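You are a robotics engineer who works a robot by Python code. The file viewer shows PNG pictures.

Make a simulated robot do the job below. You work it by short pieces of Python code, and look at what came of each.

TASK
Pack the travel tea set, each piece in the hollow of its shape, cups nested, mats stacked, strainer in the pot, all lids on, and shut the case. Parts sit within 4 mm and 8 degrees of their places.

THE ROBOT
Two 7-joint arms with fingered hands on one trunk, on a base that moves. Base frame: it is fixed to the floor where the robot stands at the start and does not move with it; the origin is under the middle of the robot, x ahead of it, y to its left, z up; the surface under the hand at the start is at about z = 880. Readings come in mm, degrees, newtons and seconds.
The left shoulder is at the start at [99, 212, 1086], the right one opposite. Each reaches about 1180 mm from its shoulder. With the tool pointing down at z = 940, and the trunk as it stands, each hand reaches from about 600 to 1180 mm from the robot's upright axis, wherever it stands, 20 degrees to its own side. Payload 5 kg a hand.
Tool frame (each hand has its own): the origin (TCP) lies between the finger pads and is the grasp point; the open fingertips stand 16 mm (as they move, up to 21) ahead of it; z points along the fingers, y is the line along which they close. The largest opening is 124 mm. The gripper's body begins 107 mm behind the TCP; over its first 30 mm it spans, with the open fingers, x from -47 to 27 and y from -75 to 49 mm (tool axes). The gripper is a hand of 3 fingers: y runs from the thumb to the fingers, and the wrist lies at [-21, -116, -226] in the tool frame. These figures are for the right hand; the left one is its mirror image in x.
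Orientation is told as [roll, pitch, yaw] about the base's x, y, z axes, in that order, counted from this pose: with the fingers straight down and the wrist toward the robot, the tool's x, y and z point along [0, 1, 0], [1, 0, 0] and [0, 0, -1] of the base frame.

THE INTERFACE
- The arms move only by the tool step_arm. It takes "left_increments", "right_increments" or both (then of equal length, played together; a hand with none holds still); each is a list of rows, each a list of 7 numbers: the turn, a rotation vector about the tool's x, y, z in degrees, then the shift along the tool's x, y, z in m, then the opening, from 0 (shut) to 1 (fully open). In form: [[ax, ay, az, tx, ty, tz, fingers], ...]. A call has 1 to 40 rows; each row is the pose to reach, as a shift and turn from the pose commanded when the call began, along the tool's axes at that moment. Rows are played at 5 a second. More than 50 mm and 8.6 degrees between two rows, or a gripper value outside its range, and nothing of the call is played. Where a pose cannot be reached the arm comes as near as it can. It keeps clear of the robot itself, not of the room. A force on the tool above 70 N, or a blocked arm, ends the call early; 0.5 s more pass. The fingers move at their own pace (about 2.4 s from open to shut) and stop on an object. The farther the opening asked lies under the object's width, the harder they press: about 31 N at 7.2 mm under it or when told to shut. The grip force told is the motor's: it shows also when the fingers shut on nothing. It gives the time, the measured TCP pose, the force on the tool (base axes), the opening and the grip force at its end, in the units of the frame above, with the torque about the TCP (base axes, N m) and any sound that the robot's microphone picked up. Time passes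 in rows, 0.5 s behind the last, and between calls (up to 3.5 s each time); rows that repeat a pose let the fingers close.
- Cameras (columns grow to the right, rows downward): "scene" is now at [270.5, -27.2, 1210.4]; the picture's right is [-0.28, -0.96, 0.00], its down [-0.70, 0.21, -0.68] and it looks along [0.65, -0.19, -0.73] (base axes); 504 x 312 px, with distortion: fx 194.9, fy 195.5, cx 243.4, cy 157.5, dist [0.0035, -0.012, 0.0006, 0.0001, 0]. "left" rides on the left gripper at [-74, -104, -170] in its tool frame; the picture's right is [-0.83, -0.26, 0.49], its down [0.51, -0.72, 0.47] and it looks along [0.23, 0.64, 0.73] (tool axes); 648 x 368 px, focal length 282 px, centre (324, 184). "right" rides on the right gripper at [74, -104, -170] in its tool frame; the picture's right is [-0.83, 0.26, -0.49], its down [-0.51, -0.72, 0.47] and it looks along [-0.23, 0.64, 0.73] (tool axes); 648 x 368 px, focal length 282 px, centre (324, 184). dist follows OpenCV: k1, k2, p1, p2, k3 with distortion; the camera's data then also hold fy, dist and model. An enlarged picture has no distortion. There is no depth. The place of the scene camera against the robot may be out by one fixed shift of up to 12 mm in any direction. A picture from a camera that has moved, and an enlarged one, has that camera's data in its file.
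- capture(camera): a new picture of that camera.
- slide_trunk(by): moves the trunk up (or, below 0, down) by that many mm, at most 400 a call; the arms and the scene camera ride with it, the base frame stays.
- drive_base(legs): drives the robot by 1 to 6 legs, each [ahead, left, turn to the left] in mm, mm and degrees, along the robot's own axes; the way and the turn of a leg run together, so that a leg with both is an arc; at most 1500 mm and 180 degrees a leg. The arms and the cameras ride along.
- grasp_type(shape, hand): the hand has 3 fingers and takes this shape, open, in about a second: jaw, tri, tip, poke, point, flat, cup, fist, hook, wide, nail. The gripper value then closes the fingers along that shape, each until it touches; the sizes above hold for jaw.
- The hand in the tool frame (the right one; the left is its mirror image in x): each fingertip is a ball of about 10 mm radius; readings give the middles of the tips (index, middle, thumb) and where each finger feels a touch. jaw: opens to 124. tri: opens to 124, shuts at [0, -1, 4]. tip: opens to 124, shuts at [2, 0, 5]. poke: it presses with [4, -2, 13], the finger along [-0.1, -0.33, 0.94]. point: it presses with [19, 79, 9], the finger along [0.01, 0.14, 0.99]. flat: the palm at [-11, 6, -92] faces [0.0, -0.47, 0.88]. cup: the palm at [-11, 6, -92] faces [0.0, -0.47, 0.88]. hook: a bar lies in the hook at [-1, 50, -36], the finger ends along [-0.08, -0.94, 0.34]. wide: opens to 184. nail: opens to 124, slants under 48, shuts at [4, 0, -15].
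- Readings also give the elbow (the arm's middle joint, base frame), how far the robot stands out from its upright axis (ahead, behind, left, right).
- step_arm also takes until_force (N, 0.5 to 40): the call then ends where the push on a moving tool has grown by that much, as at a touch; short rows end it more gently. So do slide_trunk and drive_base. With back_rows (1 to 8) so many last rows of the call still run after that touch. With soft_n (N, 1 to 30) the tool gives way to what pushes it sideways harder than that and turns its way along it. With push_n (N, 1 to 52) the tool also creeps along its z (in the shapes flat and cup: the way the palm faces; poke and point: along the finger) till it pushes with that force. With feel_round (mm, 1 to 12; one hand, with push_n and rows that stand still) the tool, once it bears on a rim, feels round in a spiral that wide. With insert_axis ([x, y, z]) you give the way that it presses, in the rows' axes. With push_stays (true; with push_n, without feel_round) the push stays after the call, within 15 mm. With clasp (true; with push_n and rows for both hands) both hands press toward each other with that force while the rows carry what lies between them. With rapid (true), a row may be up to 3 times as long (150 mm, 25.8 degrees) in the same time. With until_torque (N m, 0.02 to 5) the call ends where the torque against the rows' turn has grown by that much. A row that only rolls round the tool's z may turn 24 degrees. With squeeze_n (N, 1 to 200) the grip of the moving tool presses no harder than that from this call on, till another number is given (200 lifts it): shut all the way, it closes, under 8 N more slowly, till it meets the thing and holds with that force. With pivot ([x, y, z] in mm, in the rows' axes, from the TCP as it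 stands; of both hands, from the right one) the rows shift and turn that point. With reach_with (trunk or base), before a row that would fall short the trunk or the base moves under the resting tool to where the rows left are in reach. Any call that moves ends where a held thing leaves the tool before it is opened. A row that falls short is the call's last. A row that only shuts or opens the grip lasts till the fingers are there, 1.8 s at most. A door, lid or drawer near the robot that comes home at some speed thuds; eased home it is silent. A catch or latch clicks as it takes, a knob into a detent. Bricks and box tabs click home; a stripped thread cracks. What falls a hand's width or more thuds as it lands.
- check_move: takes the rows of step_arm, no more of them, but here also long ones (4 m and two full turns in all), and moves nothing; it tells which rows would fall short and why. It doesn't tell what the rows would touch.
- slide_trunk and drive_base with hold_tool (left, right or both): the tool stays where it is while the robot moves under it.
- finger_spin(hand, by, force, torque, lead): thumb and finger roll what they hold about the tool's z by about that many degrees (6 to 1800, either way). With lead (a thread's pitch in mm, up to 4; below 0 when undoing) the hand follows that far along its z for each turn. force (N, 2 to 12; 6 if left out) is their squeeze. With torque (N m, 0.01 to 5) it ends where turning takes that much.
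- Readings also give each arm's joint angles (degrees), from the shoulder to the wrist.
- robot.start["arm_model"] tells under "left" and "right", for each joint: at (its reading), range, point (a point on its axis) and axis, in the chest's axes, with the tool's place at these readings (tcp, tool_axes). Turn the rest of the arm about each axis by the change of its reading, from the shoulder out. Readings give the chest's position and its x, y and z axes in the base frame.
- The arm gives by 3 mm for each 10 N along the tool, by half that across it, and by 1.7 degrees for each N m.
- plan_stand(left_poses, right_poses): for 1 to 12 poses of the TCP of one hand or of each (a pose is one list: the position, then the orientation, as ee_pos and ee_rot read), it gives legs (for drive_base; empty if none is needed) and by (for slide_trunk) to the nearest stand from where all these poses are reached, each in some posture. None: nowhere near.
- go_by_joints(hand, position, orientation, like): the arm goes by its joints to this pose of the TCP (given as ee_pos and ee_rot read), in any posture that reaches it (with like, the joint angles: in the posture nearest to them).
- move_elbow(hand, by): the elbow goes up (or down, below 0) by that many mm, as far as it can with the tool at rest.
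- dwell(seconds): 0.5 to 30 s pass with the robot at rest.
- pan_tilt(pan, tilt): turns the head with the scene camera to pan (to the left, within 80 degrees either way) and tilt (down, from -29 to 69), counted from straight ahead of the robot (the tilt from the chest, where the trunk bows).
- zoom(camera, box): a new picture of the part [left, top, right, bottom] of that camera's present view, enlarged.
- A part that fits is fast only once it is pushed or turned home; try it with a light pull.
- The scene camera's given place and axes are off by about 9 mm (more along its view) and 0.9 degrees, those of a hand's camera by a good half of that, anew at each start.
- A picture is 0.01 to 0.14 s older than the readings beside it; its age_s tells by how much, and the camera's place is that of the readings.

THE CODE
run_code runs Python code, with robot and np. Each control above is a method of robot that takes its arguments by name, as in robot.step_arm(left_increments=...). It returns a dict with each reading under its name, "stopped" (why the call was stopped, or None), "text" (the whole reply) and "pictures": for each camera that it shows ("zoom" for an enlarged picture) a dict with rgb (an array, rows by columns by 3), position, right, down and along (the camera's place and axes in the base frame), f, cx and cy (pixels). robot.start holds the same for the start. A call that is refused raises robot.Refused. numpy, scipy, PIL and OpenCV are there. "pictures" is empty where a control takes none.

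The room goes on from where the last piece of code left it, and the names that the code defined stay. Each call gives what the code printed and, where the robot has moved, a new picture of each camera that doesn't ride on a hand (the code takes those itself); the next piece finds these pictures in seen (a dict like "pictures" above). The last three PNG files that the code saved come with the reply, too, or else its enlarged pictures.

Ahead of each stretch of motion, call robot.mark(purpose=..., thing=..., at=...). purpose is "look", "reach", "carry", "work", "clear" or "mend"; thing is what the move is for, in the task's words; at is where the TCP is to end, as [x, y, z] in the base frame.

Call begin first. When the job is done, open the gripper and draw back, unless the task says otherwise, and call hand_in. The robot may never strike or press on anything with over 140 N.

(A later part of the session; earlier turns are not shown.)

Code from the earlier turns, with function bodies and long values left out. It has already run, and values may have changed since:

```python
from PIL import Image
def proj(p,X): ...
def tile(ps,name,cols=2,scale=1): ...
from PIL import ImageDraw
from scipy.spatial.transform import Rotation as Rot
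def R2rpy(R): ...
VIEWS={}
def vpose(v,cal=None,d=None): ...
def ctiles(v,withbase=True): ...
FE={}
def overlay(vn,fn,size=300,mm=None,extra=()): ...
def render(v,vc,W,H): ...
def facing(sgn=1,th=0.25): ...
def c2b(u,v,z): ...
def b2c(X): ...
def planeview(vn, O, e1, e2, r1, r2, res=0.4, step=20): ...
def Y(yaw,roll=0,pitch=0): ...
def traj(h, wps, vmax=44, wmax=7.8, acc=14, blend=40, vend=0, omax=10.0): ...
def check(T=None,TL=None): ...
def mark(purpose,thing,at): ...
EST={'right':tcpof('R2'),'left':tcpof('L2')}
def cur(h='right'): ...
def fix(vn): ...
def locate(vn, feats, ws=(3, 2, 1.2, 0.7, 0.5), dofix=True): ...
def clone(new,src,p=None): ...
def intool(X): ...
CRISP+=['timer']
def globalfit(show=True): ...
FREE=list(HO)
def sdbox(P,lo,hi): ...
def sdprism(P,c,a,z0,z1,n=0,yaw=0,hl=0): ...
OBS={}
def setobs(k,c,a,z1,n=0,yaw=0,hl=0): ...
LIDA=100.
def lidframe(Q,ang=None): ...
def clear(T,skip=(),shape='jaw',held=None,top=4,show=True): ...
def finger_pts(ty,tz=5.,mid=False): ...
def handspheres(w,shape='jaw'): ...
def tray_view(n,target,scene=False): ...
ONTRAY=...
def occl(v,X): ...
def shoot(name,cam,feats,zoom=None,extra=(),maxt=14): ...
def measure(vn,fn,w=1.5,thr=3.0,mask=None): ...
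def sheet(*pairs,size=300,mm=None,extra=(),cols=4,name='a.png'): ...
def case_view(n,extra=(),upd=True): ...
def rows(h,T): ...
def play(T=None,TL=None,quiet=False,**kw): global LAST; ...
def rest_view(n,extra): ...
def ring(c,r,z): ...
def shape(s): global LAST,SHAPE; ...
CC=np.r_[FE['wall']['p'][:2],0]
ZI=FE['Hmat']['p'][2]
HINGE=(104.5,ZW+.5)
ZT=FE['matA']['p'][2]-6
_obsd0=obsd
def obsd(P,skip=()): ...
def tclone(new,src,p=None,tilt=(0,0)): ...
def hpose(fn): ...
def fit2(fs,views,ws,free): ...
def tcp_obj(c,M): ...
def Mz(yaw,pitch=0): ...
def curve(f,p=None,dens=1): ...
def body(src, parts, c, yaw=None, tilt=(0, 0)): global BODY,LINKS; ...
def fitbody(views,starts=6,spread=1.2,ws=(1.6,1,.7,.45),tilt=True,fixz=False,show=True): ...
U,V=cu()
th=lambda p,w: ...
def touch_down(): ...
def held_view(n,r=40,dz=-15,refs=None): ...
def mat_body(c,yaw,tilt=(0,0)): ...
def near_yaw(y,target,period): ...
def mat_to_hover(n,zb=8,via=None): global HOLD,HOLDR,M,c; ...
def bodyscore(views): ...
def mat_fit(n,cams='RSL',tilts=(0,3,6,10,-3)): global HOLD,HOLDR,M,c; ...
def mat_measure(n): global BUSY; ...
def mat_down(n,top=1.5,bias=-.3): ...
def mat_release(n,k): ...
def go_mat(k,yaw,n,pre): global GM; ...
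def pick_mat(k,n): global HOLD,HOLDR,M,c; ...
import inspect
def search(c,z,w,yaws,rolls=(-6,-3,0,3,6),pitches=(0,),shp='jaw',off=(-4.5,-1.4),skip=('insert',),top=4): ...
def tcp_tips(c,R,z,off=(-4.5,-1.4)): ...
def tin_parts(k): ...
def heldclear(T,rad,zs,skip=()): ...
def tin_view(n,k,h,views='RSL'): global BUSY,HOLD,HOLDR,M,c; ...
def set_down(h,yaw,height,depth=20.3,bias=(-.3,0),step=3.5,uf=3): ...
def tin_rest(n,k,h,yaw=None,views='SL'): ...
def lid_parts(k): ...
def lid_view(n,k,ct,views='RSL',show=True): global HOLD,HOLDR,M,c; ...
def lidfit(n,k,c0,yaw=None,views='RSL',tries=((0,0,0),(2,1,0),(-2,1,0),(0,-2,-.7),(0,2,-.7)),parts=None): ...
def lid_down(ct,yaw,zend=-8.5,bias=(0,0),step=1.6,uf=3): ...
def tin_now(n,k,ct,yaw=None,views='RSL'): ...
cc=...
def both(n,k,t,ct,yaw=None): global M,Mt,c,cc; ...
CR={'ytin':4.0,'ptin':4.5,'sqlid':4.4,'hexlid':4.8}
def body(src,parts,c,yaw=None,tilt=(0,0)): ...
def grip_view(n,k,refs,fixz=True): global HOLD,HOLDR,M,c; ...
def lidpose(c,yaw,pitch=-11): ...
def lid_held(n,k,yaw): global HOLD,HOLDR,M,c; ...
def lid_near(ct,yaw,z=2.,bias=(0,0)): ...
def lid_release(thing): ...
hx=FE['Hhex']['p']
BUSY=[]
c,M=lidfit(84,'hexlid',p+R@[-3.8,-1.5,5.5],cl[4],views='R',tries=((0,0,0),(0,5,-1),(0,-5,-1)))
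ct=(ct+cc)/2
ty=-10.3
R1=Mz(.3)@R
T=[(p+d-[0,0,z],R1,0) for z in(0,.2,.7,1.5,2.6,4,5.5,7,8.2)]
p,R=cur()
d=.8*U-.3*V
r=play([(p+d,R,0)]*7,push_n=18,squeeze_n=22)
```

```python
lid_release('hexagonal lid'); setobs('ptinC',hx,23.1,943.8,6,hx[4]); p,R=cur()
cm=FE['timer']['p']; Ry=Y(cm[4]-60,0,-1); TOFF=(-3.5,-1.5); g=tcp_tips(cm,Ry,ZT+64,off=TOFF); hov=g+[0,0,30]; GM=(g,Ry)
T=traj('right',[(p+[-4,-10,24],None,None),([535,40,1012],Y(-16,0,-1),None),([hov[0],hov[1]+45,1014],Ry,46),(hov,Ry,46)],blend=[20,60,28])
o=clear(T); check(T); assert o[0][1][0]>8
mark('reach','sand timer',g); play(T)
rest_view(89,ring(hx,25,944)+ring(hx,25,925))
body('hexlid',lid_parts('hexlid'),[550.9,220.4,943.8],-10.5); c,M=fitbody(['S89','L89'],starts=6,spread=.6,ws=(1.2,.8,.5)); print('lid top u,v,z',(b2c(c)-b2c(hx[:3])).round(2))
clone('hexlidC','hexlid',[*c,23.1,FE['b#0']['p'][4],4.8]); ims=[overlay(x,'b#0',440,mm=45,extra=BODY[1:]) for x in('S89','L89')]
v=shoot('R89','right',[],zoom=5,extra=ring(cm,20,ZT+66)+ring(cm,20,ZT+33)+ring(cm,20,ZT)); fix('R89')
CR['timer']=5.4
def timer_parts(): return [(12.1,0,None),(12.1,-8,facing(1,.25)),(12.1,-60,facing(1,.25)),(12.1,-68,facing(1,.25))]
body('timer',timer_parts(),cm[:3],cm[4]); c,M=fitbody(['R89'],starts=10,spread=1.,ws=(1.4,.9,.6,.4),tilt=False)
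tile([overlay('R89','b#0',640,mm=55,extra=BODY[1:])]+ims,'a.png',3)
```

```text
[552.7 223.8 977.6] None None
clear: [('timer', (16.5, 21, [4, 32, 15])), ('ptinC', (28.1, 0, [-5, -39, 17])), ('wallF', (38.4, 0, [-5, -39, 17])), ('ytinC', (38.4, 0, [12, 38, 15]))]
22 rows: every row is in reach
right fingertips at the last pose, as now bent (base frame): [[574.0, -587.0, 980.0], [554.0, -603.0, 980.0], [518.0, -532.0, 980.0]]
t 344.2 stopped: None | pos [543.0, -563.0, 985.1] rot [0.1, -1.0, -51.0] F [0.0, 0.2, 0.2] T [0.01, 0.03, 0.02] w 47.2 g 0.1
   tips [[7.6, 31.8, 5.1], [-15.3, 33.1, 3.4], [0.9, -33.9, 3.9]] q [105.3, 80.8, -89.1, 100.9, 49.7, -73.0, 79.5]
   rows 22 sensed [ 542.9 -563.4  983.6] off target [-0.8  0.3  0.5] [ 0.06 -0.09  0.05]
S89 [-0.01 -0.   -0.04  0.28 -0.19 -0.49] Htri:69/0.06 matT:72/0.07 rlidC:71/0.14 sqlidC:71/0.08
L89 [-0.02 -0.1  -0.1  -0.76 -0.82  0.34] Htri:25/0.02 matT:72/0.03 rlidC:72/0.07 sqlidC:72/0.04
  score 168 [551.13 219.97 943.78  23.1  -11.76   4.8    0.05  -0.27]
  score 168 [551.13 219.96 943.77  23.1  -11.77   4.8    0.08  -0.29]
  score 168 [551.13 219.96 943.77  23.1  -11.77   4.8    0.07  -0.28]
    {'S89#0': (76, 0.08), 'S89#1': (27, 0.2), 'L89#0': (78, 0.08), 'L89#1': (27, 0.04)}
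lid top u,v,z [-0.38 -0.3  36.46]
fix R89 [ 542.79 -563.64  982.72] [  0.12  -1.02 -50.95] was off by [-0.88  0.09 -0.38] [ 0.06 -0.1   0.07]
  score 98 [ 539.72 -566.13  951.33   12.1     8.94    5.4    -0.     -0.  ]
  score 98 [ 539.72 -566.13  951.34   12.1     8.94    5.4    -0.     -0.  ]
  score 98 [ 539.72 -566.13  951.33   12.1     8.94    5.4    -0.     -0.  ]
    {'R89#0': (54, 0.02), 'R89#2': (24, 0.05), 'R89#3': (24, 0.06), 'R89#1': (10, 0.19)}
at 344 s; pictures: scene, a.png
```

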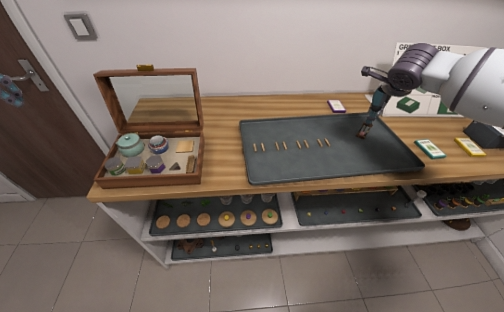

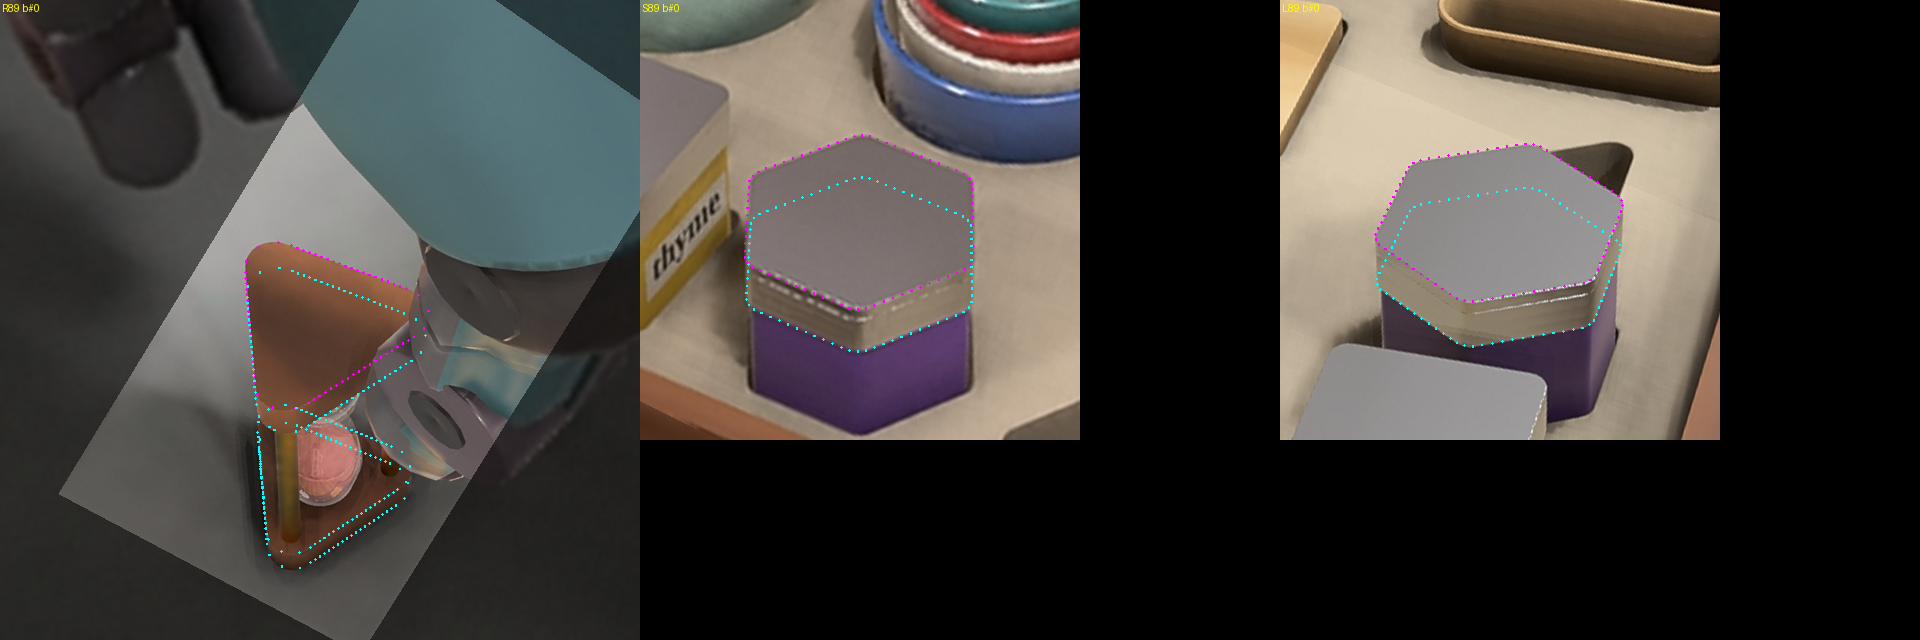

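```python
CRISP.append('hexlidC'); FREE.append('hexlidC')
p,R=cur(); EST['right']=(p+cm[:3]-c,R); print(cur()[0].round(1))
Ry=Y(cm[4]-60,0,-1); g=tcp_tips(cm,Ry,ZT+63.8,off=(-3.6,-1.6))
T=traj('right',[(g+[0,0,14],Ry,40),(g,Ry,35)],blend=8,acc=7); clear(T); mark('reach','sand timer',g); play(T)
v=shoot('R90','right',[],zoom=5,extra=ring(cm,20,ZT+66)+ring(cm,20,ZT+33)+ring(cm,20,ZT)); fix('R90')
body('timer',timer_parts(),cm[:3],cm[4]); c,M=fitbody(['R90'],starts=10,spread=1.2,ws=(1.4,.9,.6,.4),tilt=False); print(intool(c).round(2))
sheet(('R90','b#0'),size=600,mm=55,cols=1,extra=BODY[1:])
```

```text
[ 543.1 -562.3  984.9]
clear: [('timer', (3.9, 4, [8, 28, 5])), ('tray', (48.2, 5, [-5, -26, 17])), ('lid', (482.9, 5, [74, -104, -170])), ('wallR', (511.8, 5, [74, -104, -170]))]
t 345.6 stopped: None | pos [542.5, -564.8, 951.9] rot [0.2, -1.1, -51.0] F [-0.8, 0.4, -0.3] T [0.0, -0.01, 0.04] w 33.3 g 0.1
   tips [[7.5, 26.5, 5.1], [-14.5, 28.3, 4.8], [0.1, -28.1, 4.1]] q [102.5, 80.3, -89.8, 100.1, 47.9, -70.3, 81.5]
   rows 6 sensed [ 542.6 -564.9  951.7] off target [-1.2 -1.2 -1.2] [ 0.02 -0.16 -0.05]
fix R90 [ 542.7  -565.03  951.64] [  0.1   -1.08 -51.11] was off by [-1.12 -1.28 -1.25] [ 0.01 -0.13 -0.09]
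  score 88 [ 540.89 -566.6   952.48   12.1     7.87    5.4     0.     -0.  ]
  score 88 [ 540.87 -566.51  952.73   12.1     7.9     5.4     0.      0.  ]
  score 88 [ 540.87 -566.5   952.76   12.1     7.9     5.4     0.      0.  ]
    {'R90#0': (50, 0.08), 'R90#1': (18, 0.22), 'R90#2': (17, 0.08), 'R90#3': (20, 0.04)}
[-2.4   0.1  -0.84]
at 346 s; pictures: scene, a.png
```

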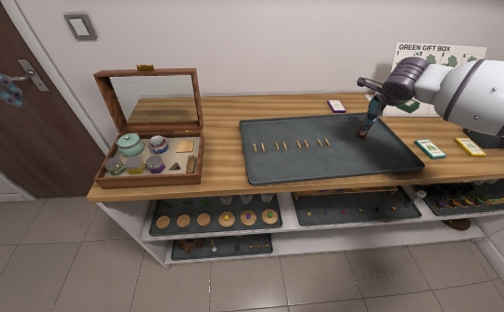

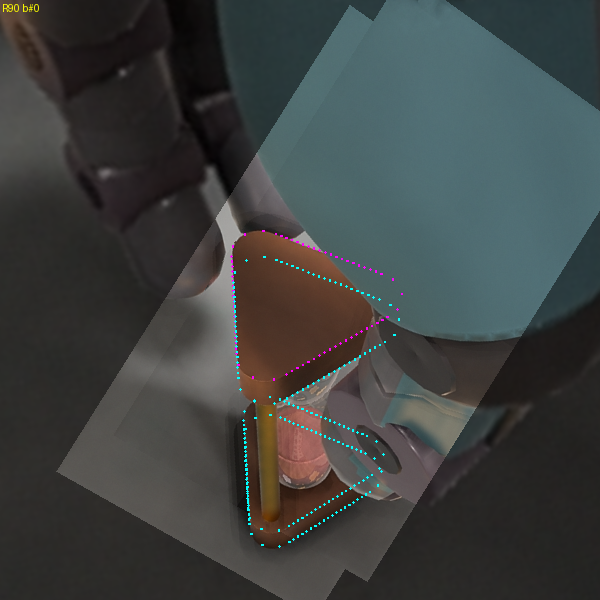

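```python
p,R=cur(); q=p+R@[1.1,.8,-.9]
r=play([(q,R,33),(q,R,0),(q,R,0)],squeeze_n=7.5)
v=shoot('R91','right',[],zoom=5,extra=ring(cm,20,ZT+66)+ring(cm,20,ZT+33)+ring(cm,20,ZT)); fix('R91'); p,R=cur()
body('timer',timer_parts(),p+R@[-3.5,-1.5,0],cm[4]); c,M=fitbody(['R91'],starts=14,spread=1.2,ws=(1.4,.9,.6,.4),tilt=True); print(intool(c).round(2))
z=robot.zoom(camera='scene',box=[340,100,400,145])['pictures']['zoom']
tile([overlay('R91','b#0',600,mm=55,extra=BODY[1:]),z['rgb']],'a.png',2)
```

```text
t 347.1 stopped: None | pos [544.4, -564.5, 952.9] rot [0.2, -1.1, -51.0] F [0.9, 0.4, 0.2] T [-0.01, -0.01, 0.03] w 16.4 g 5.1
   tips [[8.8, 17.3, 4.4], [-15.7, 16.1, 5.7], [-0.5, -24.4, 3.7]] q [102.6, 80.1, -89.7, 99.8, 48.0, -70.4, 81.4]
    {'left_mean force': [0.29, 0.12, 0.02], 'right_mean force': [0.37, -0.47, 0.89], 'right_touch': [[2.3, 12.9, 4.7], [-8.9, 12.1, 6.6], [-0.3, -14.9, 3.4]]}
   rows 3 sensed [ 545.2 -564.1  952.5] off target [ 1.1  0.9 -0. ] [-0.02 -0.02  0.07]
fix R91 [ 545.57 -563.88  952.36] [  0.06  -1.11 -51.06] was off by [ 1.52  1.07 -0.2 ] [-0.05  0.01  0.05]
  score 71 [ 540.9  -563.56  953.04   12.1     9.18    5.4    -0.44   -0.22]
  score 71 [ 540.8  -562.76  954.27   12.1     9.49    5.4     0.89   -2.18]
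  score 71 [ 540.89 -563.49  953.13   12.1     9.2     5.4    -0.44   -0.25]
    {'R91#0': (32, 0.02), 'R91#2': (20, 0.04), 'R91#3': (24, 0.03)}
[-3.43 -3.17 -0.75]
at 347 s; pictures: scene, a.png
```

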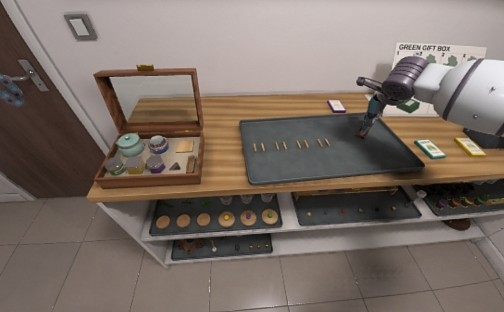

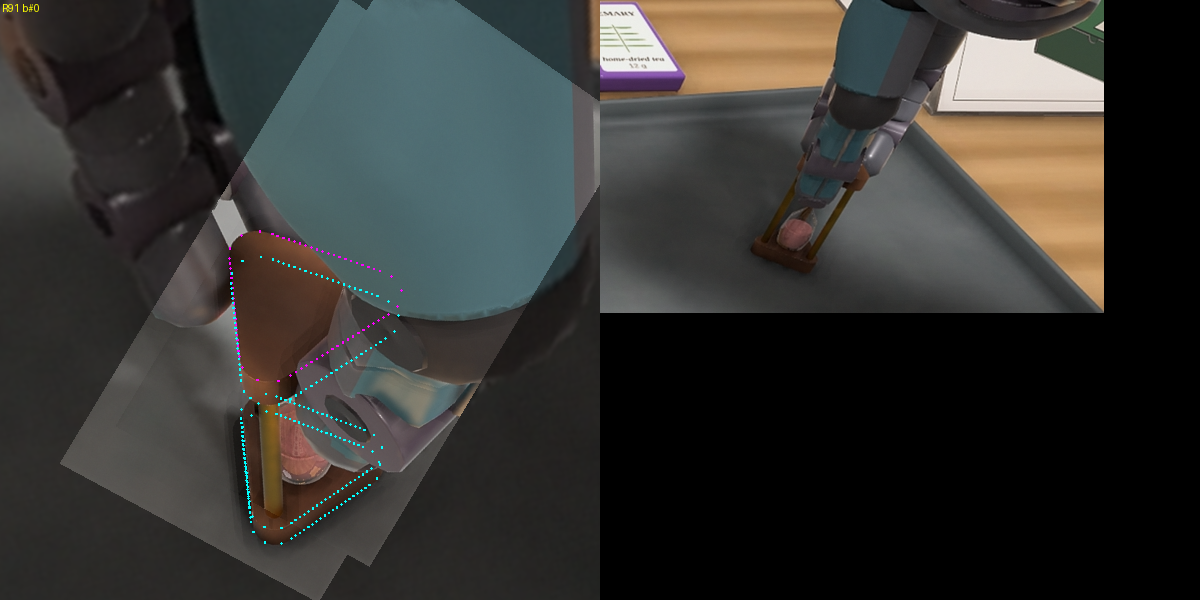

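```python
p,R=cur(); HOLD=np.array([-3.43,-3.17,-.75]); HOLDR=R.T@Mz(9.2); ONTRAY.remove('timer'); OBS.pop('timer')
ht=FE['Htri']['p']; tyaw=ht[4]-120; hov,R1=tcp_obj([ht[0],ht[1],ZI+68+9],Mz(tyaw)); print(R2rpy(R1).round(1))
T=traj('right',[(p+[0,6,50],None,None),([528,-20,1026],R1,None),([hov[0]-2,hov[1]-10,1026],R1,None),(hov,R1,None)],blend=[28,60,22],acc=9)
o=clear(T[1:],held=18); o2=heldclear(T[3:],19,(-68,-34,0)); check(T); assert o[0][1][0]>5 and o2[0][1][0]>5
mark('carry','sand timer',hov-[0,0,29]); play(T)
def timer_view(n,views='RSL',starts=8):
    global c,M,BUSY
    BUSY=['Htri']; p,R=cur(); c0=p+R@HOLD
    case_view(n,extra=ring(ht,20,ZI)+ring(c0,20,c0[2])+ring(c0,20,c0[2]-35)); p,R=cur(); c0=p+R@HOLD; M0=R@HOLDR
    yaw=np.degrees(np.arctan2(M0[1,0],M0[0,0])); t=Rot.from_matrix(M0@Mz(yaw).T).as_rotvec(degrees=True)
    body('timer',timer_parts(),c0,yaw,t[:2]); c,M=fitbody([x+str(n) for x in views],starts=starts,spread=.9,ws=(1.5,1.,.7,.5))
    print('top moved in hand',(intool(c)-HOLD).round(2),'| bottom offset u,v,z',(b2c(c+M@[0,0,-68])-b2c(ht[:3])).round(2),'top',(b2c(c)-b2c(ht[:3])).round(2))
    sheet(*[(x+str(n),'b#0') for x in 'RSL'],size=560,mm=72,cols=3,extra=BODY[1:]+['Htri'])
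timer_view(92)
```

```text
[  0.1  -1.1 -11.2]
clear: [('ptinC', (32.5, 22, [12, 17, 15])), ('wallF', (48.6, 22, [-5, -16, 16])), ('scoopC', (54.4, 22, [-20, 14, 14])), ('insert', (57.5, 22, [-5, -16, 16]))]
held clear: [('insert', (9.0, 20)), ('ptinC', (12.6, 20)), ('scoopC', (19.0, 19)), ('wallF', (28.1, 20))]
24 rows: every row is in reach
right fingertips at the last pose, as now bent (base frame): [[564.0, 171.0, 979.0], [558.0, 146.0, 978.0], [523.0, 170.0, 979.0]]
t 352.3 stopped: None | pos [545.8, 165.0, 982.6] rot [0.0, -1.0, -11.5] F [0.0, -0.5, -0.2] T [-0.02, -0.04, -0.01] w 14.7 g 5.0
   tips [[7.5, 15.2, 4.0], [-16.3, 15.3, 6.4], [-1.4, -22.5, 4.3]] q [107.2, 20.9, -91.7, 108.5, 45.5, -94.3, 98.6]
    {'right_touch': [[2.8, 12.1, 4.7], [-10.2, 12.1, 4.7], [-1.3, -14.2, 3.8]]}
   rows 24 sensed [546.  165.4 982.2] off target [ 1.7 -0.6 -1.4] [-0.08  0.1  -0.27]
S92 [-0.01  0.01 -0.03  0.23 -0.   -0.47] matT:54/0.07 rlidC:72/0.12 sqlidC:71/0.05 hexlidC:65/0.07
L92 [-0.03 -0.09 -0.09 -0.9  -0.87  0.21] matT:72/0.05 rlidC:72/0.05 sqlidC:71/0.04 hexlidC:78/0.06
R92 [ 0.   -0.01  0.    0.66 -0.11 -0.69] rlidC:71/0.08 sqlidC:72/0.04 hexlidC:76/0.05
fix R92 [545.89 165.32 982.85] [ -0.05  -1.04 -11.47] was off by [ 1.51 -0.64 -0.8 ] [-0.1   0.09 -0.26]
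  score 136 [542.8  161.51 983.42  12.1   48.48   5.4    1.67  -1.24]
  score 136 [542.82 161.51 983.44  12.1   48.46   5.4    1.67  -1.21]
  score 135 [542.78 161.5  983.42  12.1   48.41   5.4    1.64  -1.24]
    {'R92#0': (28, 0.2), 'R92#3': (23, 0.04), 'R92#2': (19, 0.1), 'S92#0': (33, 0.13), 'S92#2': (12, 0.2), 'S92#3': (21, 0.19), 'S92#1': (7, 0.38), 'L92#1': (15, 0.22), 'L92#0': (39, 0.13), 'L92#2': (7, 0.42)}
top moved in hand [-0.92  0.9   0.14] | bottom offset u,v,z [3.56 0.98 8.15] top [ 2.49 -1.25 76.1 ]
at 352 s; pictures: scene, a.png
```

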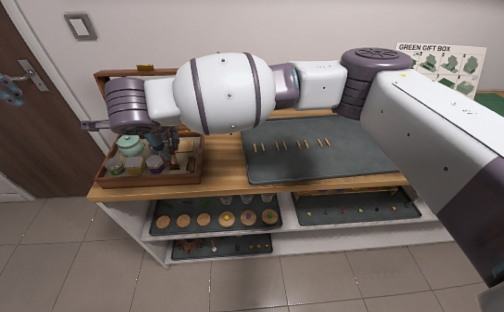

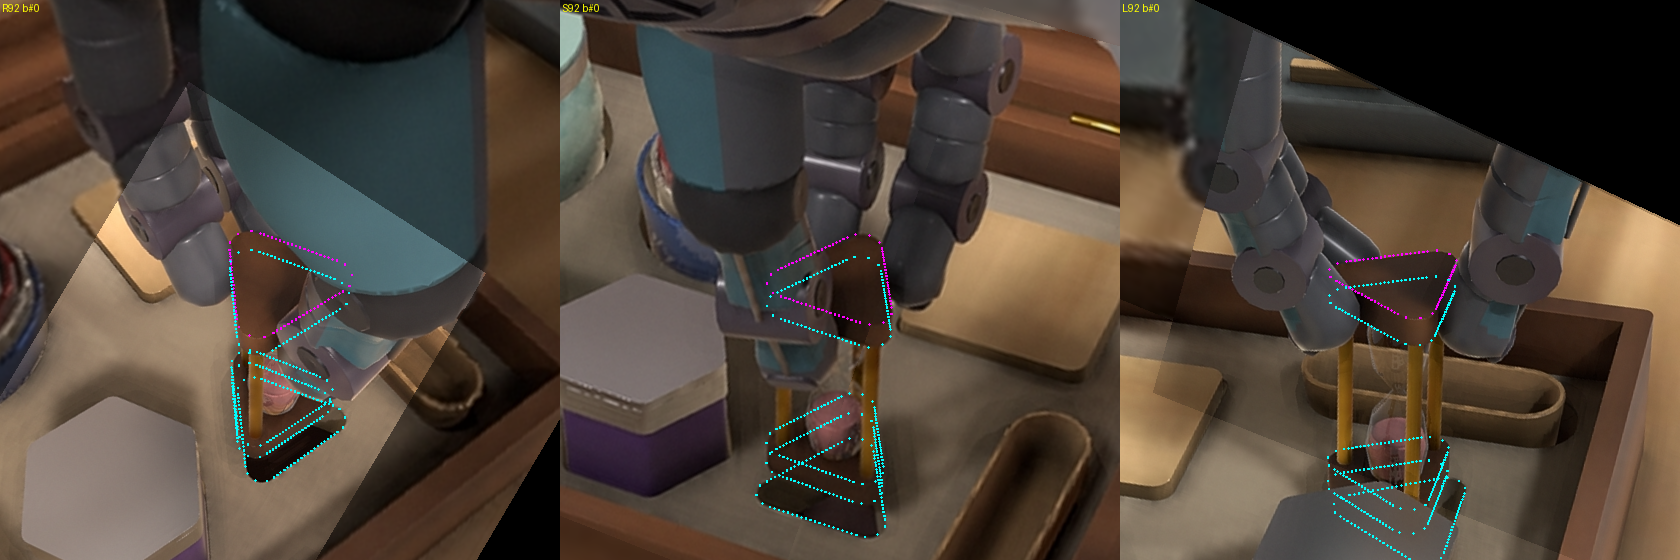

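```python
HOLD=intool(c); HOLDR=cur()[1].T@M
p,R=cur(); tgt,R1=tcp_obj(np.array([ht[0],ht[1],ZI-20.3+68])+.1*U+.2*V,Mz(tyaw))
zs=[p[2]-.5,p[2]-2,p[2]-4.5,p[2]-7,p[2]-9.5]+list(np.linspace(p[2]-12.5,tgt[2],5))
T=[(np.r_[tgt[:2],z],R1,0) for z in zs]; r=play(T,until_force=2)
timer_view(93)
```

```text
t 354.2 stopped: stopped in row 7 (right hand): the force on the tool changed by as much as was asked; the commanded pose now lies on the row's line, as far along as the tool got | pos [543.3, 166.8, 973.7] rot [-1.9, 0.0, -10.7] F [-0.3, 0.2, 1.4] T [-0.03, 0.01, 0.04] w 14.7 g 6.2
   tips [[8.7, 15.5, 5.6], [-16.2, 14.8, 4.5], [-0.3, -21.8, 4.5]] q [106.9, 19.9, -92.0, 107.4, 46.2, -94.9, 97.0]
    {'right_touch': [[2.8, 12.0, 5.1], [-9.9, 12.1, 5.2], [-0.2, -14.0, 4.1]], 'stopped in row 7 (right hand)': "the force on the tool changed by as much as was asked; the commanded pose now lies on the row's line, as far along as the tool got"}
   rows 10 sensed [543.5 167.5 974.5] off target [-0.3  0.3 20.2] [0.02 0.1  0.24]
S93 [-0.01  0.01 -0.02  0.14 -0.07 -0.37] matT:51/0.06 rlidC:72/0.11 sqlidC:71/0.05 hexlidC:59/0.05
L93 [-0.03 -0.08 -0.09 -1.   -0.74  0.26] matT:72/0.05 rlidC:72/0.05 sqlidC:71/0.03 hexlidC:78/0.07
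R93 [-0.03  0.01 -0.02  0.29  0.57  0.35] rlidC:71/0.09 sqlidC:72/0.03 hexlidC:78/0.04
fix R93 [543.29 167.21 974.57] [ -1.97  -0.05 -10.63] was off by [-0.2  -0.29  0.07] [-0.04  0.    0.02]
  score 154 [540.68 163.96 975.57  12.1   48.12   5.4   -0.8    1.32]
  score 154 [540.7  163.96 975.58  12.1   48.21   5.4   -0.84   1.34]
  score 153 [540.68 163.96 975.57  12.1   48.07   5.4   -0.78   1.32]
    {'R93#0': (34, 0.07), 'R93#2': (17, 0.11), 'R93#3': (24, 0.09), 'S93#0': (41, 0.11), 'S93#2': (21, 0.26), 'S93#3': (23, 0.23), 'S93#1': (6, 0.47), 'L93#0': (45, 0.05), 'L93#1': (16, 0.2)}
top moved in hand [ 0.64  0.3  -0.27] | bottom offset u,v,z [-1.4  -0.48  0.27] top [-0.05  0.75 68.25]
at 354 s; pictures: scene, a.png
```

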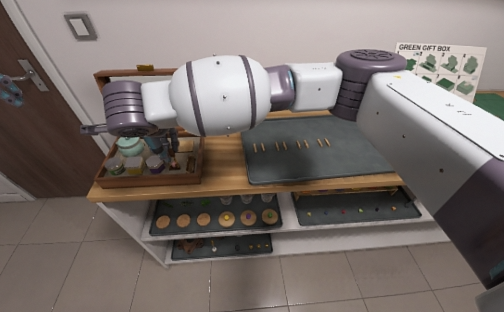

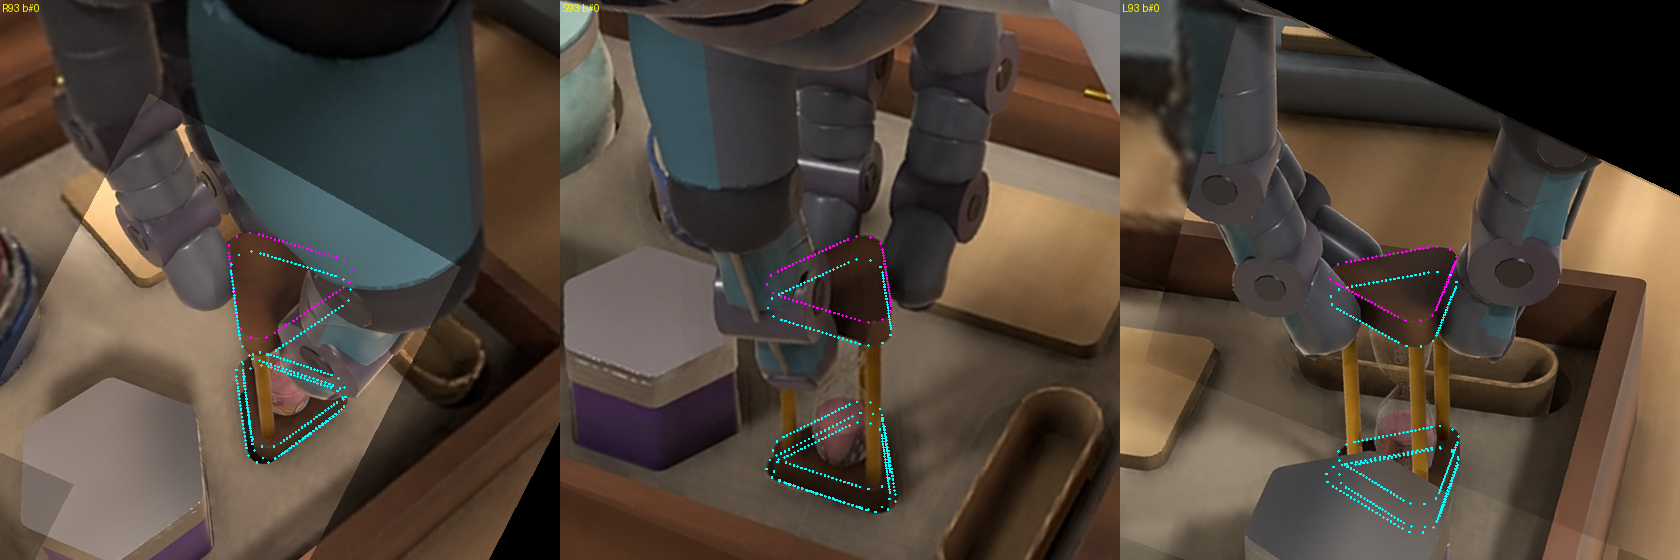

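```python
HOLD=intool(c); HOLDR=cur()[1].T@M
p,R=cur(); tgt,R1=tcp_obj(np.array([ht[0],ht[1],ZI-20.3+68])+.2*U-.1*V,Mz(tyaw))
mark('mend','sand timer',tgt)
zs=[p[2]+2.2,p[2]+1.5,p[2],p[2]-2]+list(np.linspace(p[2]-4.5,tgt[2],6))
T=[(p+[0,0,2],R,0)]+[(np.r_[tgt[:2],z],R1,0) for z in zs]; r=play(T,until_force=2.5)
timer_view(94)
```

```text
t 356.0 stopped: stopped in row 7 (right hand): the force on the tool changed by as much as was asked; the commanded pose now lies on the row's line, as far along as the tool got | pos [544.6, 165.0, 972.5] rot [-1.2, -1.1, -9.8] F [-0.4, 0.1, -0.5] T [0.02, 0.02, -0.01] w 15.7 g 6.1
   tips [[7.7, 15.9, 5.6], [-16.2, 14.8, 4.5], [-0.6, -22.7, 4.6]] q [106.5, 20.7, -92.1, 108.5, 44.5, -93.9, 97.0]
    {'right_touch': [[1.9, 11.3, 5.6], [-9.8, 11.1, 5.4], [-0.1, -13.9, 4.3]], 'stopped in row 7 (right hand)': "the force on the tool changed by as much as was asked; the commanded pose now lies on the row's line, as far along as the tool got"}
   rows 11 sensed [543.7 165.6 972.3] off target [ 0.3 -0.8 18.2] [-0.18  0.16 -0.07]
S94 [-0.01  0.01 -0.02  0.15 -0.08 -0.43] matT:50/0.08 rlidC:71/0.14 sqlidC:71/0.04 hexlidC:58/0.04
L94 [-0.04 -0.08 -0.09 -1.02 -0.83  0.27] matT:72/0.04 rlidC:72/0.05 sqlidC:71/0.03 hexlidC:77/0.06
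R94 [ 0.03 -0.02 -0.02  0.41 -0.75 -0.75] rlidC:71/0.08 sqlidC:72/0.03 hexlidC:78/0.04
fix R94 [543.45 166.27 973.31] [-1.1  -1.07 -9.75] was off by [-0.21  0.64  1.  ] [ 0.04 -0.    0.05]
  score 161 [540.62 162.97 974.32  12.1   47.97   5.4   -0.08   0.67]
  score 160 [540.62 162.97 974.31  12.1   47.98   5.4   -0.09   0.68]
  score 160 [540.63 162.96 974.31  12.1   47.99   5.4   -0.08   0.68]
    {'R94#0': (34, 0.09), 'R94#3': (24, 0.12), 'R94#2': (20, 0.28), 'S94#0': (39, 0.09), 'S94#2': (22, 0.21), 'S94#3': (23, 0.11), 'L94#0': (48, 0.11), 'L94#1': (16, 0.09)}
top moved in hand [-0.04 -0.25 -0.11] | bottom offset u,v,z [-0.68 -0.47 -0.99] top [ 0.08 -0.23 67.  ]
at 356 s; pictures: scene, a.png
```

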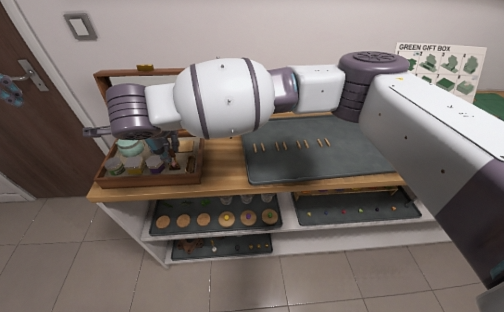

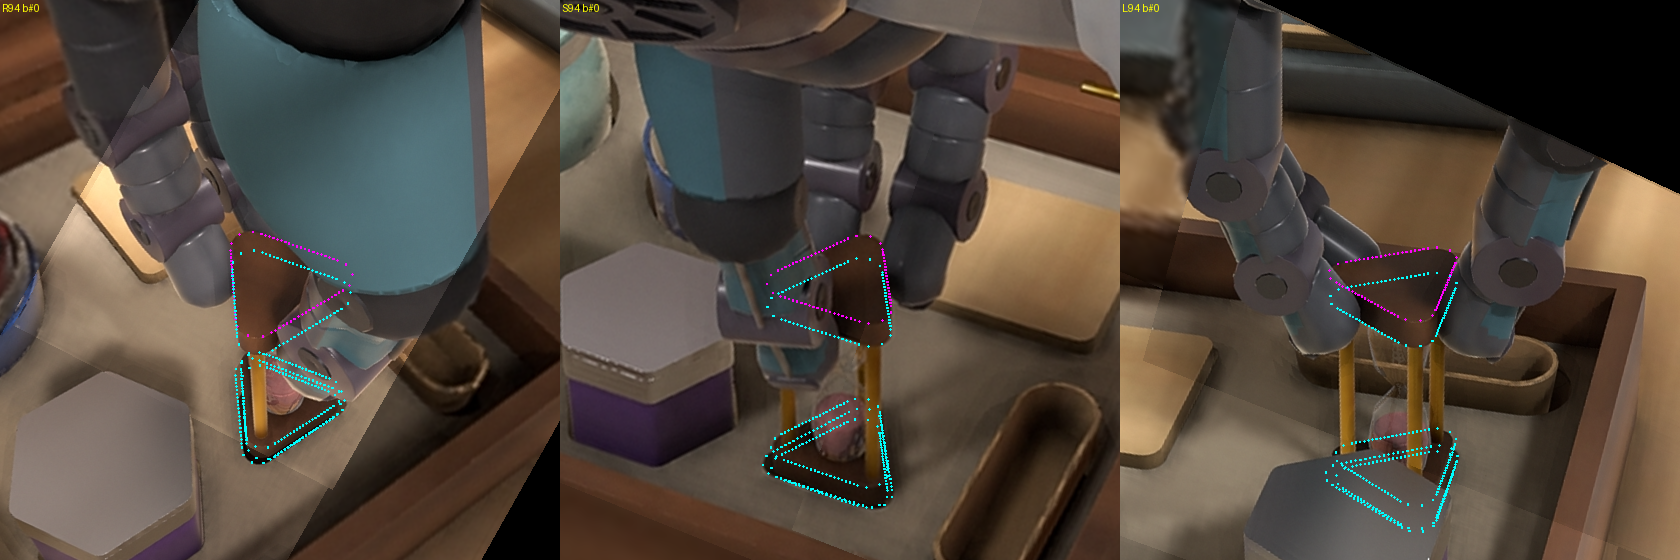

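```python
HOLD=intool(c); HOLDR=cur()[1].T@M; mark('carry','sand timer',cur()[0]-[0,0,19])
r=set_down('Htri',tyaw,68,bias=(.2,.2),step=3,uf=3)
timer_view(95,starts=4)
```

```text
t 358.0 stopped: None | pos [543.6, 166.2, 955.1] rot [-0.6, -1.7, -8.7] F [0.5, 0.6, -0.2] T [0.02, 0.0, -0.01] w 15.6 g 4.9
   tips [[8.8, 15.3, 4.6], [-15.4, 15.4, 4.6], [-0.6, -22.7, 4.6]] q [105.0, 21.1, -92.9, 108.5, 42.1, -92.3, 96.9]
    {'right_touch': [[2.8, 11.2, 5.3], [-8.6, 12.1, 5.1], [-0.1, -14.3, 4.0]]}
   rows 8 sensed [543.5 166.8 954.3] off target [-0.   0.1  0.3] [ 0.33 -0.02 -0.11]
bottom over the floor -0.6
S95 [-0.02  0.01 -0.02  0.1  -0.1  -0.41] matT:49/0.07 rlidC:71/0.13 sqlidC:72/0.06 hexlidC:51/0.04
L95 [-0.03 -0.08 -0.09 -1.05 -0.81  0.18] matT:72/0.04 rlidC:72/0.07 sqlidC:71/0.03 hexlidC:78/0.05
R95 [ 0.02  0.01 -0.07  1.12 -0.21 -0.16] rlidC:72/0.13 sqlidC:72/0.03 hexlidC:78/0.05
fix R95 [543.81 166.23 954.8 ] [-0.62 -1.68 -8.8 ] was off by [ 0.21 -0.49  0.75] [ 0.3  -0.02 -0.11]
  score 116 [540.58 163.02 955.92  12.1   49.26   5.4   -0.25   1.81]
  score 116 [540.6  163.02 955.91  12.1   49.33   5.4   -0.17   1.8 ]
  score 116 [540.83 163.   955.88  12.1   49.94   5.4    0.39   1.38]
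    {'R95#0': (34, 0.1), 'S95#0': (40, 0.19), 'S95#3': (22, 0.06), 'L95#0': (51, 0.06), 'L95#1': (16, 0.07), 'L95#3': (7, 0.66)}
top moved in hand [ 0.07 -0.45 -0.17] | bottom offset u,v,z [ -2.03  -0.88 -19.36] top [ 0.03 -0.19 48.6 ]
at 358 s; pictures: scene, a.png
```

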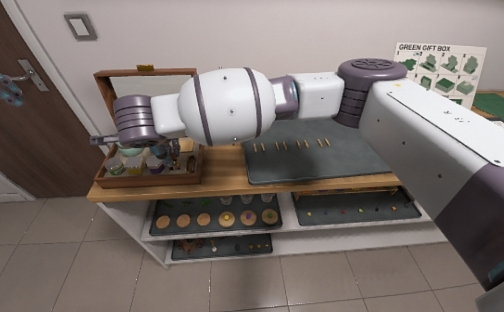

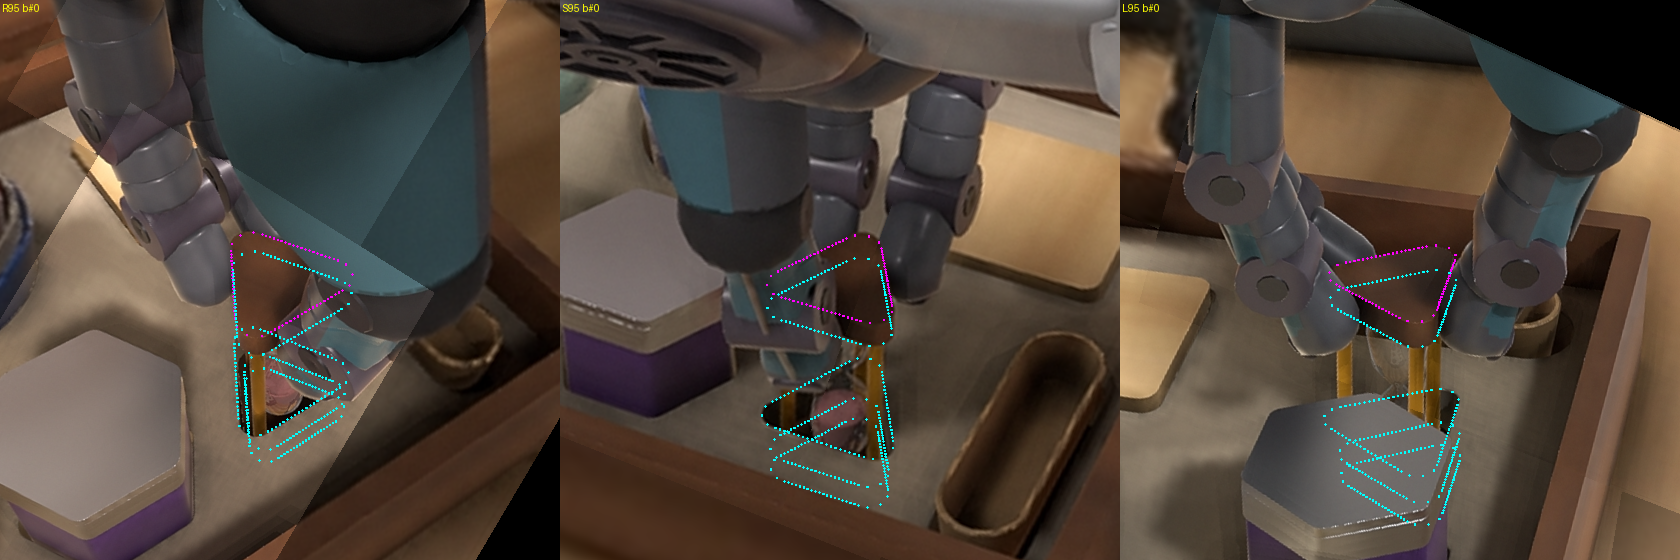

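```python
print(HINGE,LIDA); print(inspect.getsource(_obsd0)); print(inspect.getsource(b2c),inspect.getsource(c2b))
tab=c2b(np.array([165.,0,1150.])); print(tab)
cand=[]
for vn,v in VIEWS.items():
    for t in ctiles(vn):
        if (tab-t['position'])@t['along']<=0: continue
        u=proj(t,tab[None])[0]; h,w=t['rgb'].shape[:2]
        if 10<u[0]<w-10 and 10<u[1]<h-10: cand.append((round(t['f']/np.linalg.norm(tab-t['position']),2),vn))
print(sorted(set(cand),reverse=True)[:30])
```

```text
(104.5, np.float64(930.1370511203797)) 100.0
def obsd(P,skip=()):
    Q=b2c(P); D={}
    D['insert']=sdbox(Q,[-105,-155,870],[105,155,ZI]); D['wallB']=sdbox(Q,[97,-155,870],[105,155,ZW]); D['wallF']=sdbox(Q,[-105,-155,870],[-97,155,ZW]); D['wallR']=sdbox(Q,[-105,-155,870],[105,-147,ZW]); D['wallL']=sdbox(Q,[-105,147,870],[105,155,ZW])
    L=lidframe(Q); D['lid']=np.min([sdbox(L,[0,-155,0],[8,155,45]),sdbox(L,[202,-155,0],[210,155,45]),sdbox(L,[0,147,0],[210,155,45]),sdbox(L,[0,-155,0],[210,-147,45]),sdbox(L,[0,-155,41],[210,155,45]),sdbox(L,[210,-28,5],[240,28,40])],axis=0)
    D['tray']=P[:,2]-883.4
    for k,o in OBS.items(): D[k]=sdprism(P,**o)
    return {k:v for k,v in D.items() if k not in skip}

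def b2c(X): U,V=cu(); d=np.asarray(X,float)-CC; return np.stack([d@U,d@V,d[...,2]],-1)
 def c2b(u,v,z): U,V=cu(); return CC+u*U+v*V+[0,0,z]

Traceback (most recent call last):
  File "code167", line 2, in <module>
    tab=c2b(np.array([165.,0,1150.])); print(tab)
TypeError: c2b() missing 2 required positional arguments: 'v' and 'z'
at 358 s; pictures: none, as the robot has not moved
```

```python
tab=c2b(165.,0,1150.); print(tab)
cand=[]
for vn,v in VIEWS.items():
    for t in ctiles(vn):
        if (tab-t['position'])@t['along']<=0: continue
        u=proj(t,tab[None])[0]; h,w=t['rgb'].shape[:2]
        if 10<u[0]<w-10 and 10<u[1]<h-10: cand.append((round(t['f']/np.linalg.norm(tab-t['position']),2),vn))
print(sorted(set(cand),reverse=True)[:30])
lb=robot.capture(camera='left')['pictures']['left']; rb=robot.capture(camera='right')['pictures']['right']
tile([lb['rgb'],rb['rgb']],'a.png',2)
```

```text
[ 765.31245657  193.01052129 1150.        ]
[(np.float64(2.75), 'L0'), (np.float64(2.12), 'S2'), (np.float64(1.83), 'S0'), (np.float64(1.56), 'S13'), (np.float64(1.52), 'S3'), (np.float64(1.13), 'R14'), (np.float64(0.69), 'L0'), (np.float64(0.52), 'L88'), (np.float64(0.52), 'L79'), (np.float64(0.52), 'L69'), (np.float64(0.52), 'L1'), (np.float64(0.38), 'S2'), (np.float64(0.26), 'S95'), (np.float64(0.26), 'S94'), (np.float64(0.26), 'S93'), (np.float64(0.26), 'S92'), (np.float64(0.26), 'S9'), (np.float64(0.26), 'S89'), (np.float64(0.26), 'S88'), (np.float64(0.26), 'S87'), (np.float64(0.26), 'S86'), (np.float64(0.26), 'S85'), (np.float64(0.26), 'S83'), (np.float64(0.26), 'S82'), (np.float64(0.26), 'S80'), (np.float64(0.26), 'S8'), (np.float64(0.26), 'S79'), (np.float64(0.26), 'S78'), (np.float64(0.26), 'S77'), (np.float64(0.26), 'S76')]
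at 358 s; pictures: a.png
```

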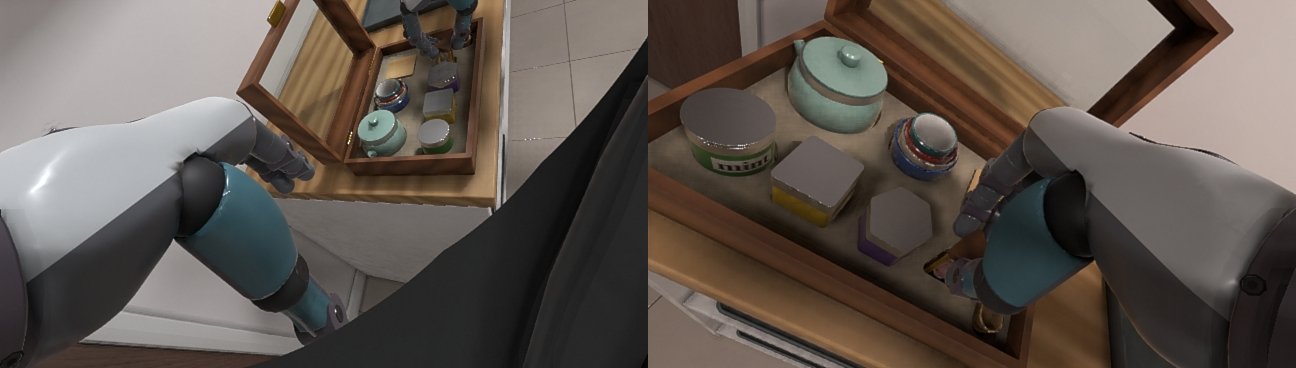

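```python
def lidpt(s,v,h,ang=None):
    a=np.radians(LIDA if ang is None else ang); return c2b(HINGE[0]-s*np.cos(a)+h*np.sin(a),v,HINGE[1]+s*np.sin(a)+h*np.cos(a))
def viewat(vn,X,mm,size=500,segs=(),pts=()):
    v=VIEWS[vn]; p,R=vpose(v); a=X-p; D=np.linalg.norm(a); a/=D; rt=np.cross(a,[0,0,1.]); rt/=np.linalg.norm(rt); dn=np.cross(a,rt)
    vc=dict(position=p,right=rt,down=dn,along=a,f=size/2*D/mm,cx=size/2,cy=size/2)
    im=Image.fromarray(render(v,vc,size,size)); d=ImageDraw.Draw(im)
    for A,B in segs:
        for u in proj(vc,np.linspace(A,B,max(2,int(np.linalg.norm(B-A)/3)))): d.ellipse([u[0]-.7,u[1]-.7,u[0]+.7,u[1]+.7],fill=(0,255,255))
    d.text((2,2),vn,fill=(255,255,0)); return np.array(im),vc
def boxsegs(lo,hi,ang=None):
    S=[]
    for i in range(3):
        for a in(0,1):
            for b in(0,1):
                A=[0,0,0];B=[0,0,0]; j,k=[x for x in range(3) if x!=i]; A[i]=lo[i];B[i]=hi[i]; A[j]=B[j]=(lo,hi)[a][j]; A[k]=B[k]=(lo,hi)[b][k]; S.append((lidpt(*A,ang),lidpt(*B,ang)))
    return S
X=lidpt(218,0,22)
v=shoot('L96','left',FREE[1:],zoom=6,extra=[X,lidpt(218,30,22),lidpt(218,-30,22),lidpt(200,80,22),lidpt(200,150,22)]); locate('L96',[f for f in v['feats'] if f!='Htri'],dofix=False)
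segs=boxsegs([0,-155,0],[210,155,44])
VC={}; ims=[]
for vn in('L96','L0','S2','S13','R14','S3'): im,VC[vn]=viewat(vn,X,60,segs=segs); ims.append(im)
tile(ims,'a.png',3)
```

```text
L96 [-0.03 -0.08 -0.09 -1.05 -0.82  0.18] matT:72/0.05 rlidC:72/0.07 sqlidC:71/0.03 hexlidC:78/0.05
at 358 s; pictures: a.png
```

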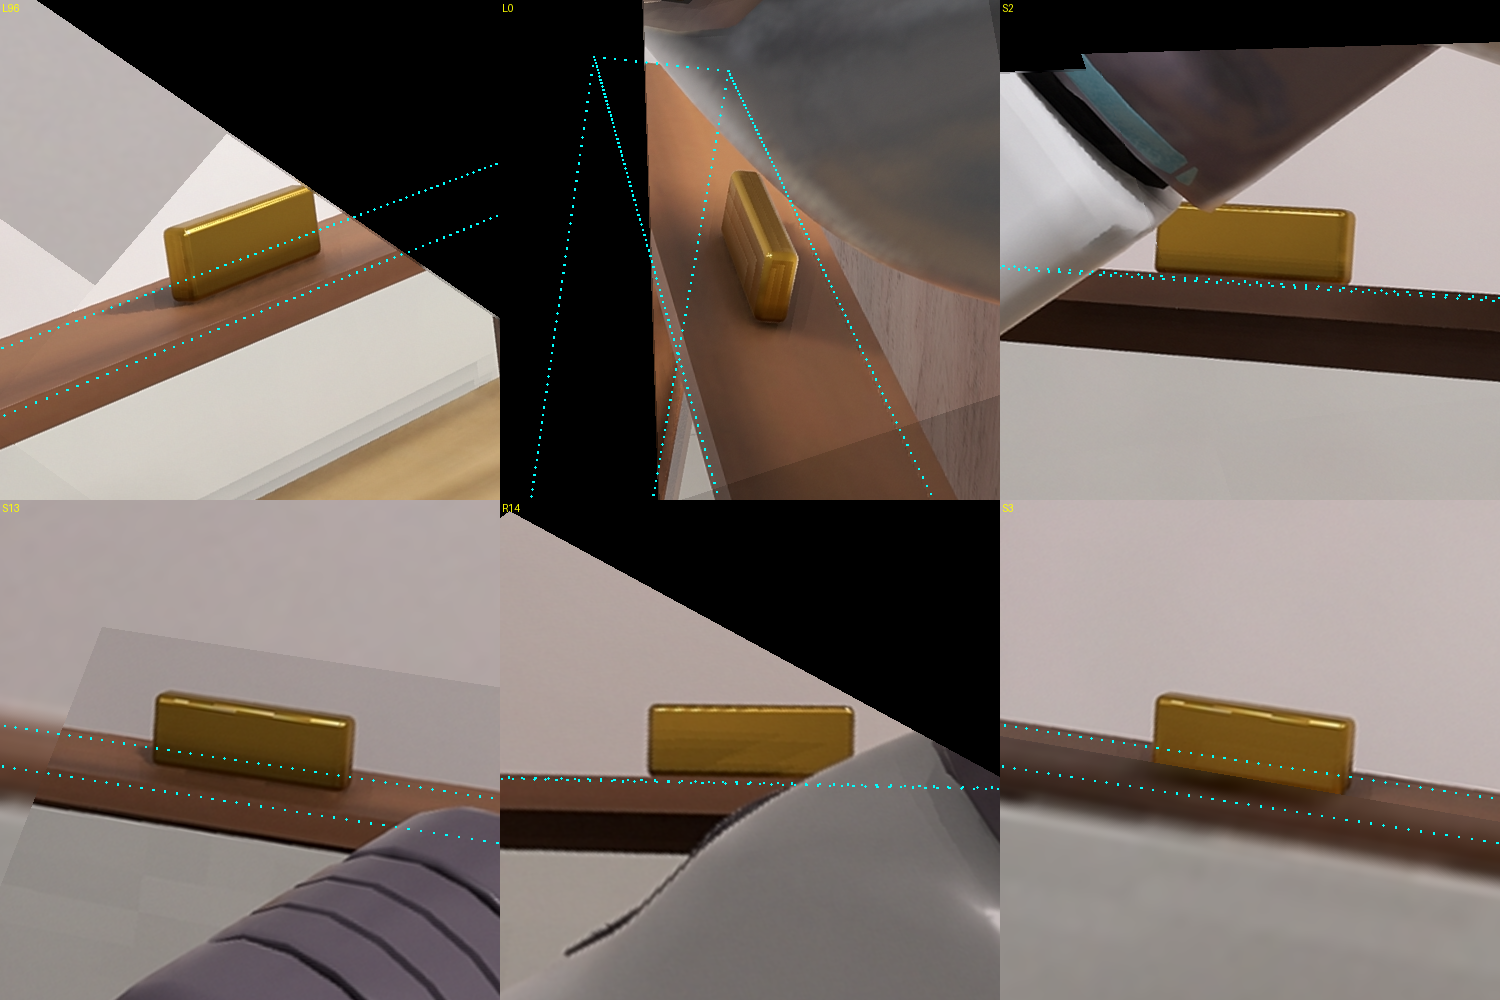

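```python
def tri_pt(obs):
    A=np.zeros((3,3)); b=np.zeros(3); rays=[]
    for vn,(x,y) in obs:
        vc=VC[vn]; d=vc['along']+vc['right']*(x-vc['cx'])/vc['f']+vc['down']*(y-vc['cy'])/vc['f']; d/=np.linalg.norm(d); Pm=np.eye(3)-np.outer(d,d); A+=Pm; b+=Pm@vc['position']; rays.append((vc['position'],d))
    X=np.linalg.solve(A,b); return lidframe(b2c(X)[None])[0].round(1),[round(float(np.linalg.norm(np.cross(X-o,d))),1) for o,d in rays]
print('top left front',tri_pt([('L96',(185,231)),('S13',(155,195)),('R14',(149,206)),('S3',(155,199))]))
print('top right front',tri_pt([('L0',(297,252)),('S13',(353,221)),('R14',(354,208)),('S3',(350,222)),('S2',(350,211))]))
segs=boxsegs([210,-25,22],[229,25,30])+boxsegs([0,-155,0],[210,155,44])
tile([viewat(vn,X,45,segs=segs)[0] for vn in('L96','L0','S2','S13','R14','S3')],'a.png',3)
Image.fromarray(planeview('S89',np.r_[CC[:2],880.],-V,U,(-350,900),(-300,450),res=1.2,step=50)).save('b.png')
```

```text
top left front (array([228.2,  24.5,  19.6]), [0.2, 0.4, 0.1, 0.6])
top right front (array([228.4, -23.8,  26.2]), [1.1, 0.7, 0.8, 1.1, 0.6])
at 358 s; pictures: a.png, b.png
```

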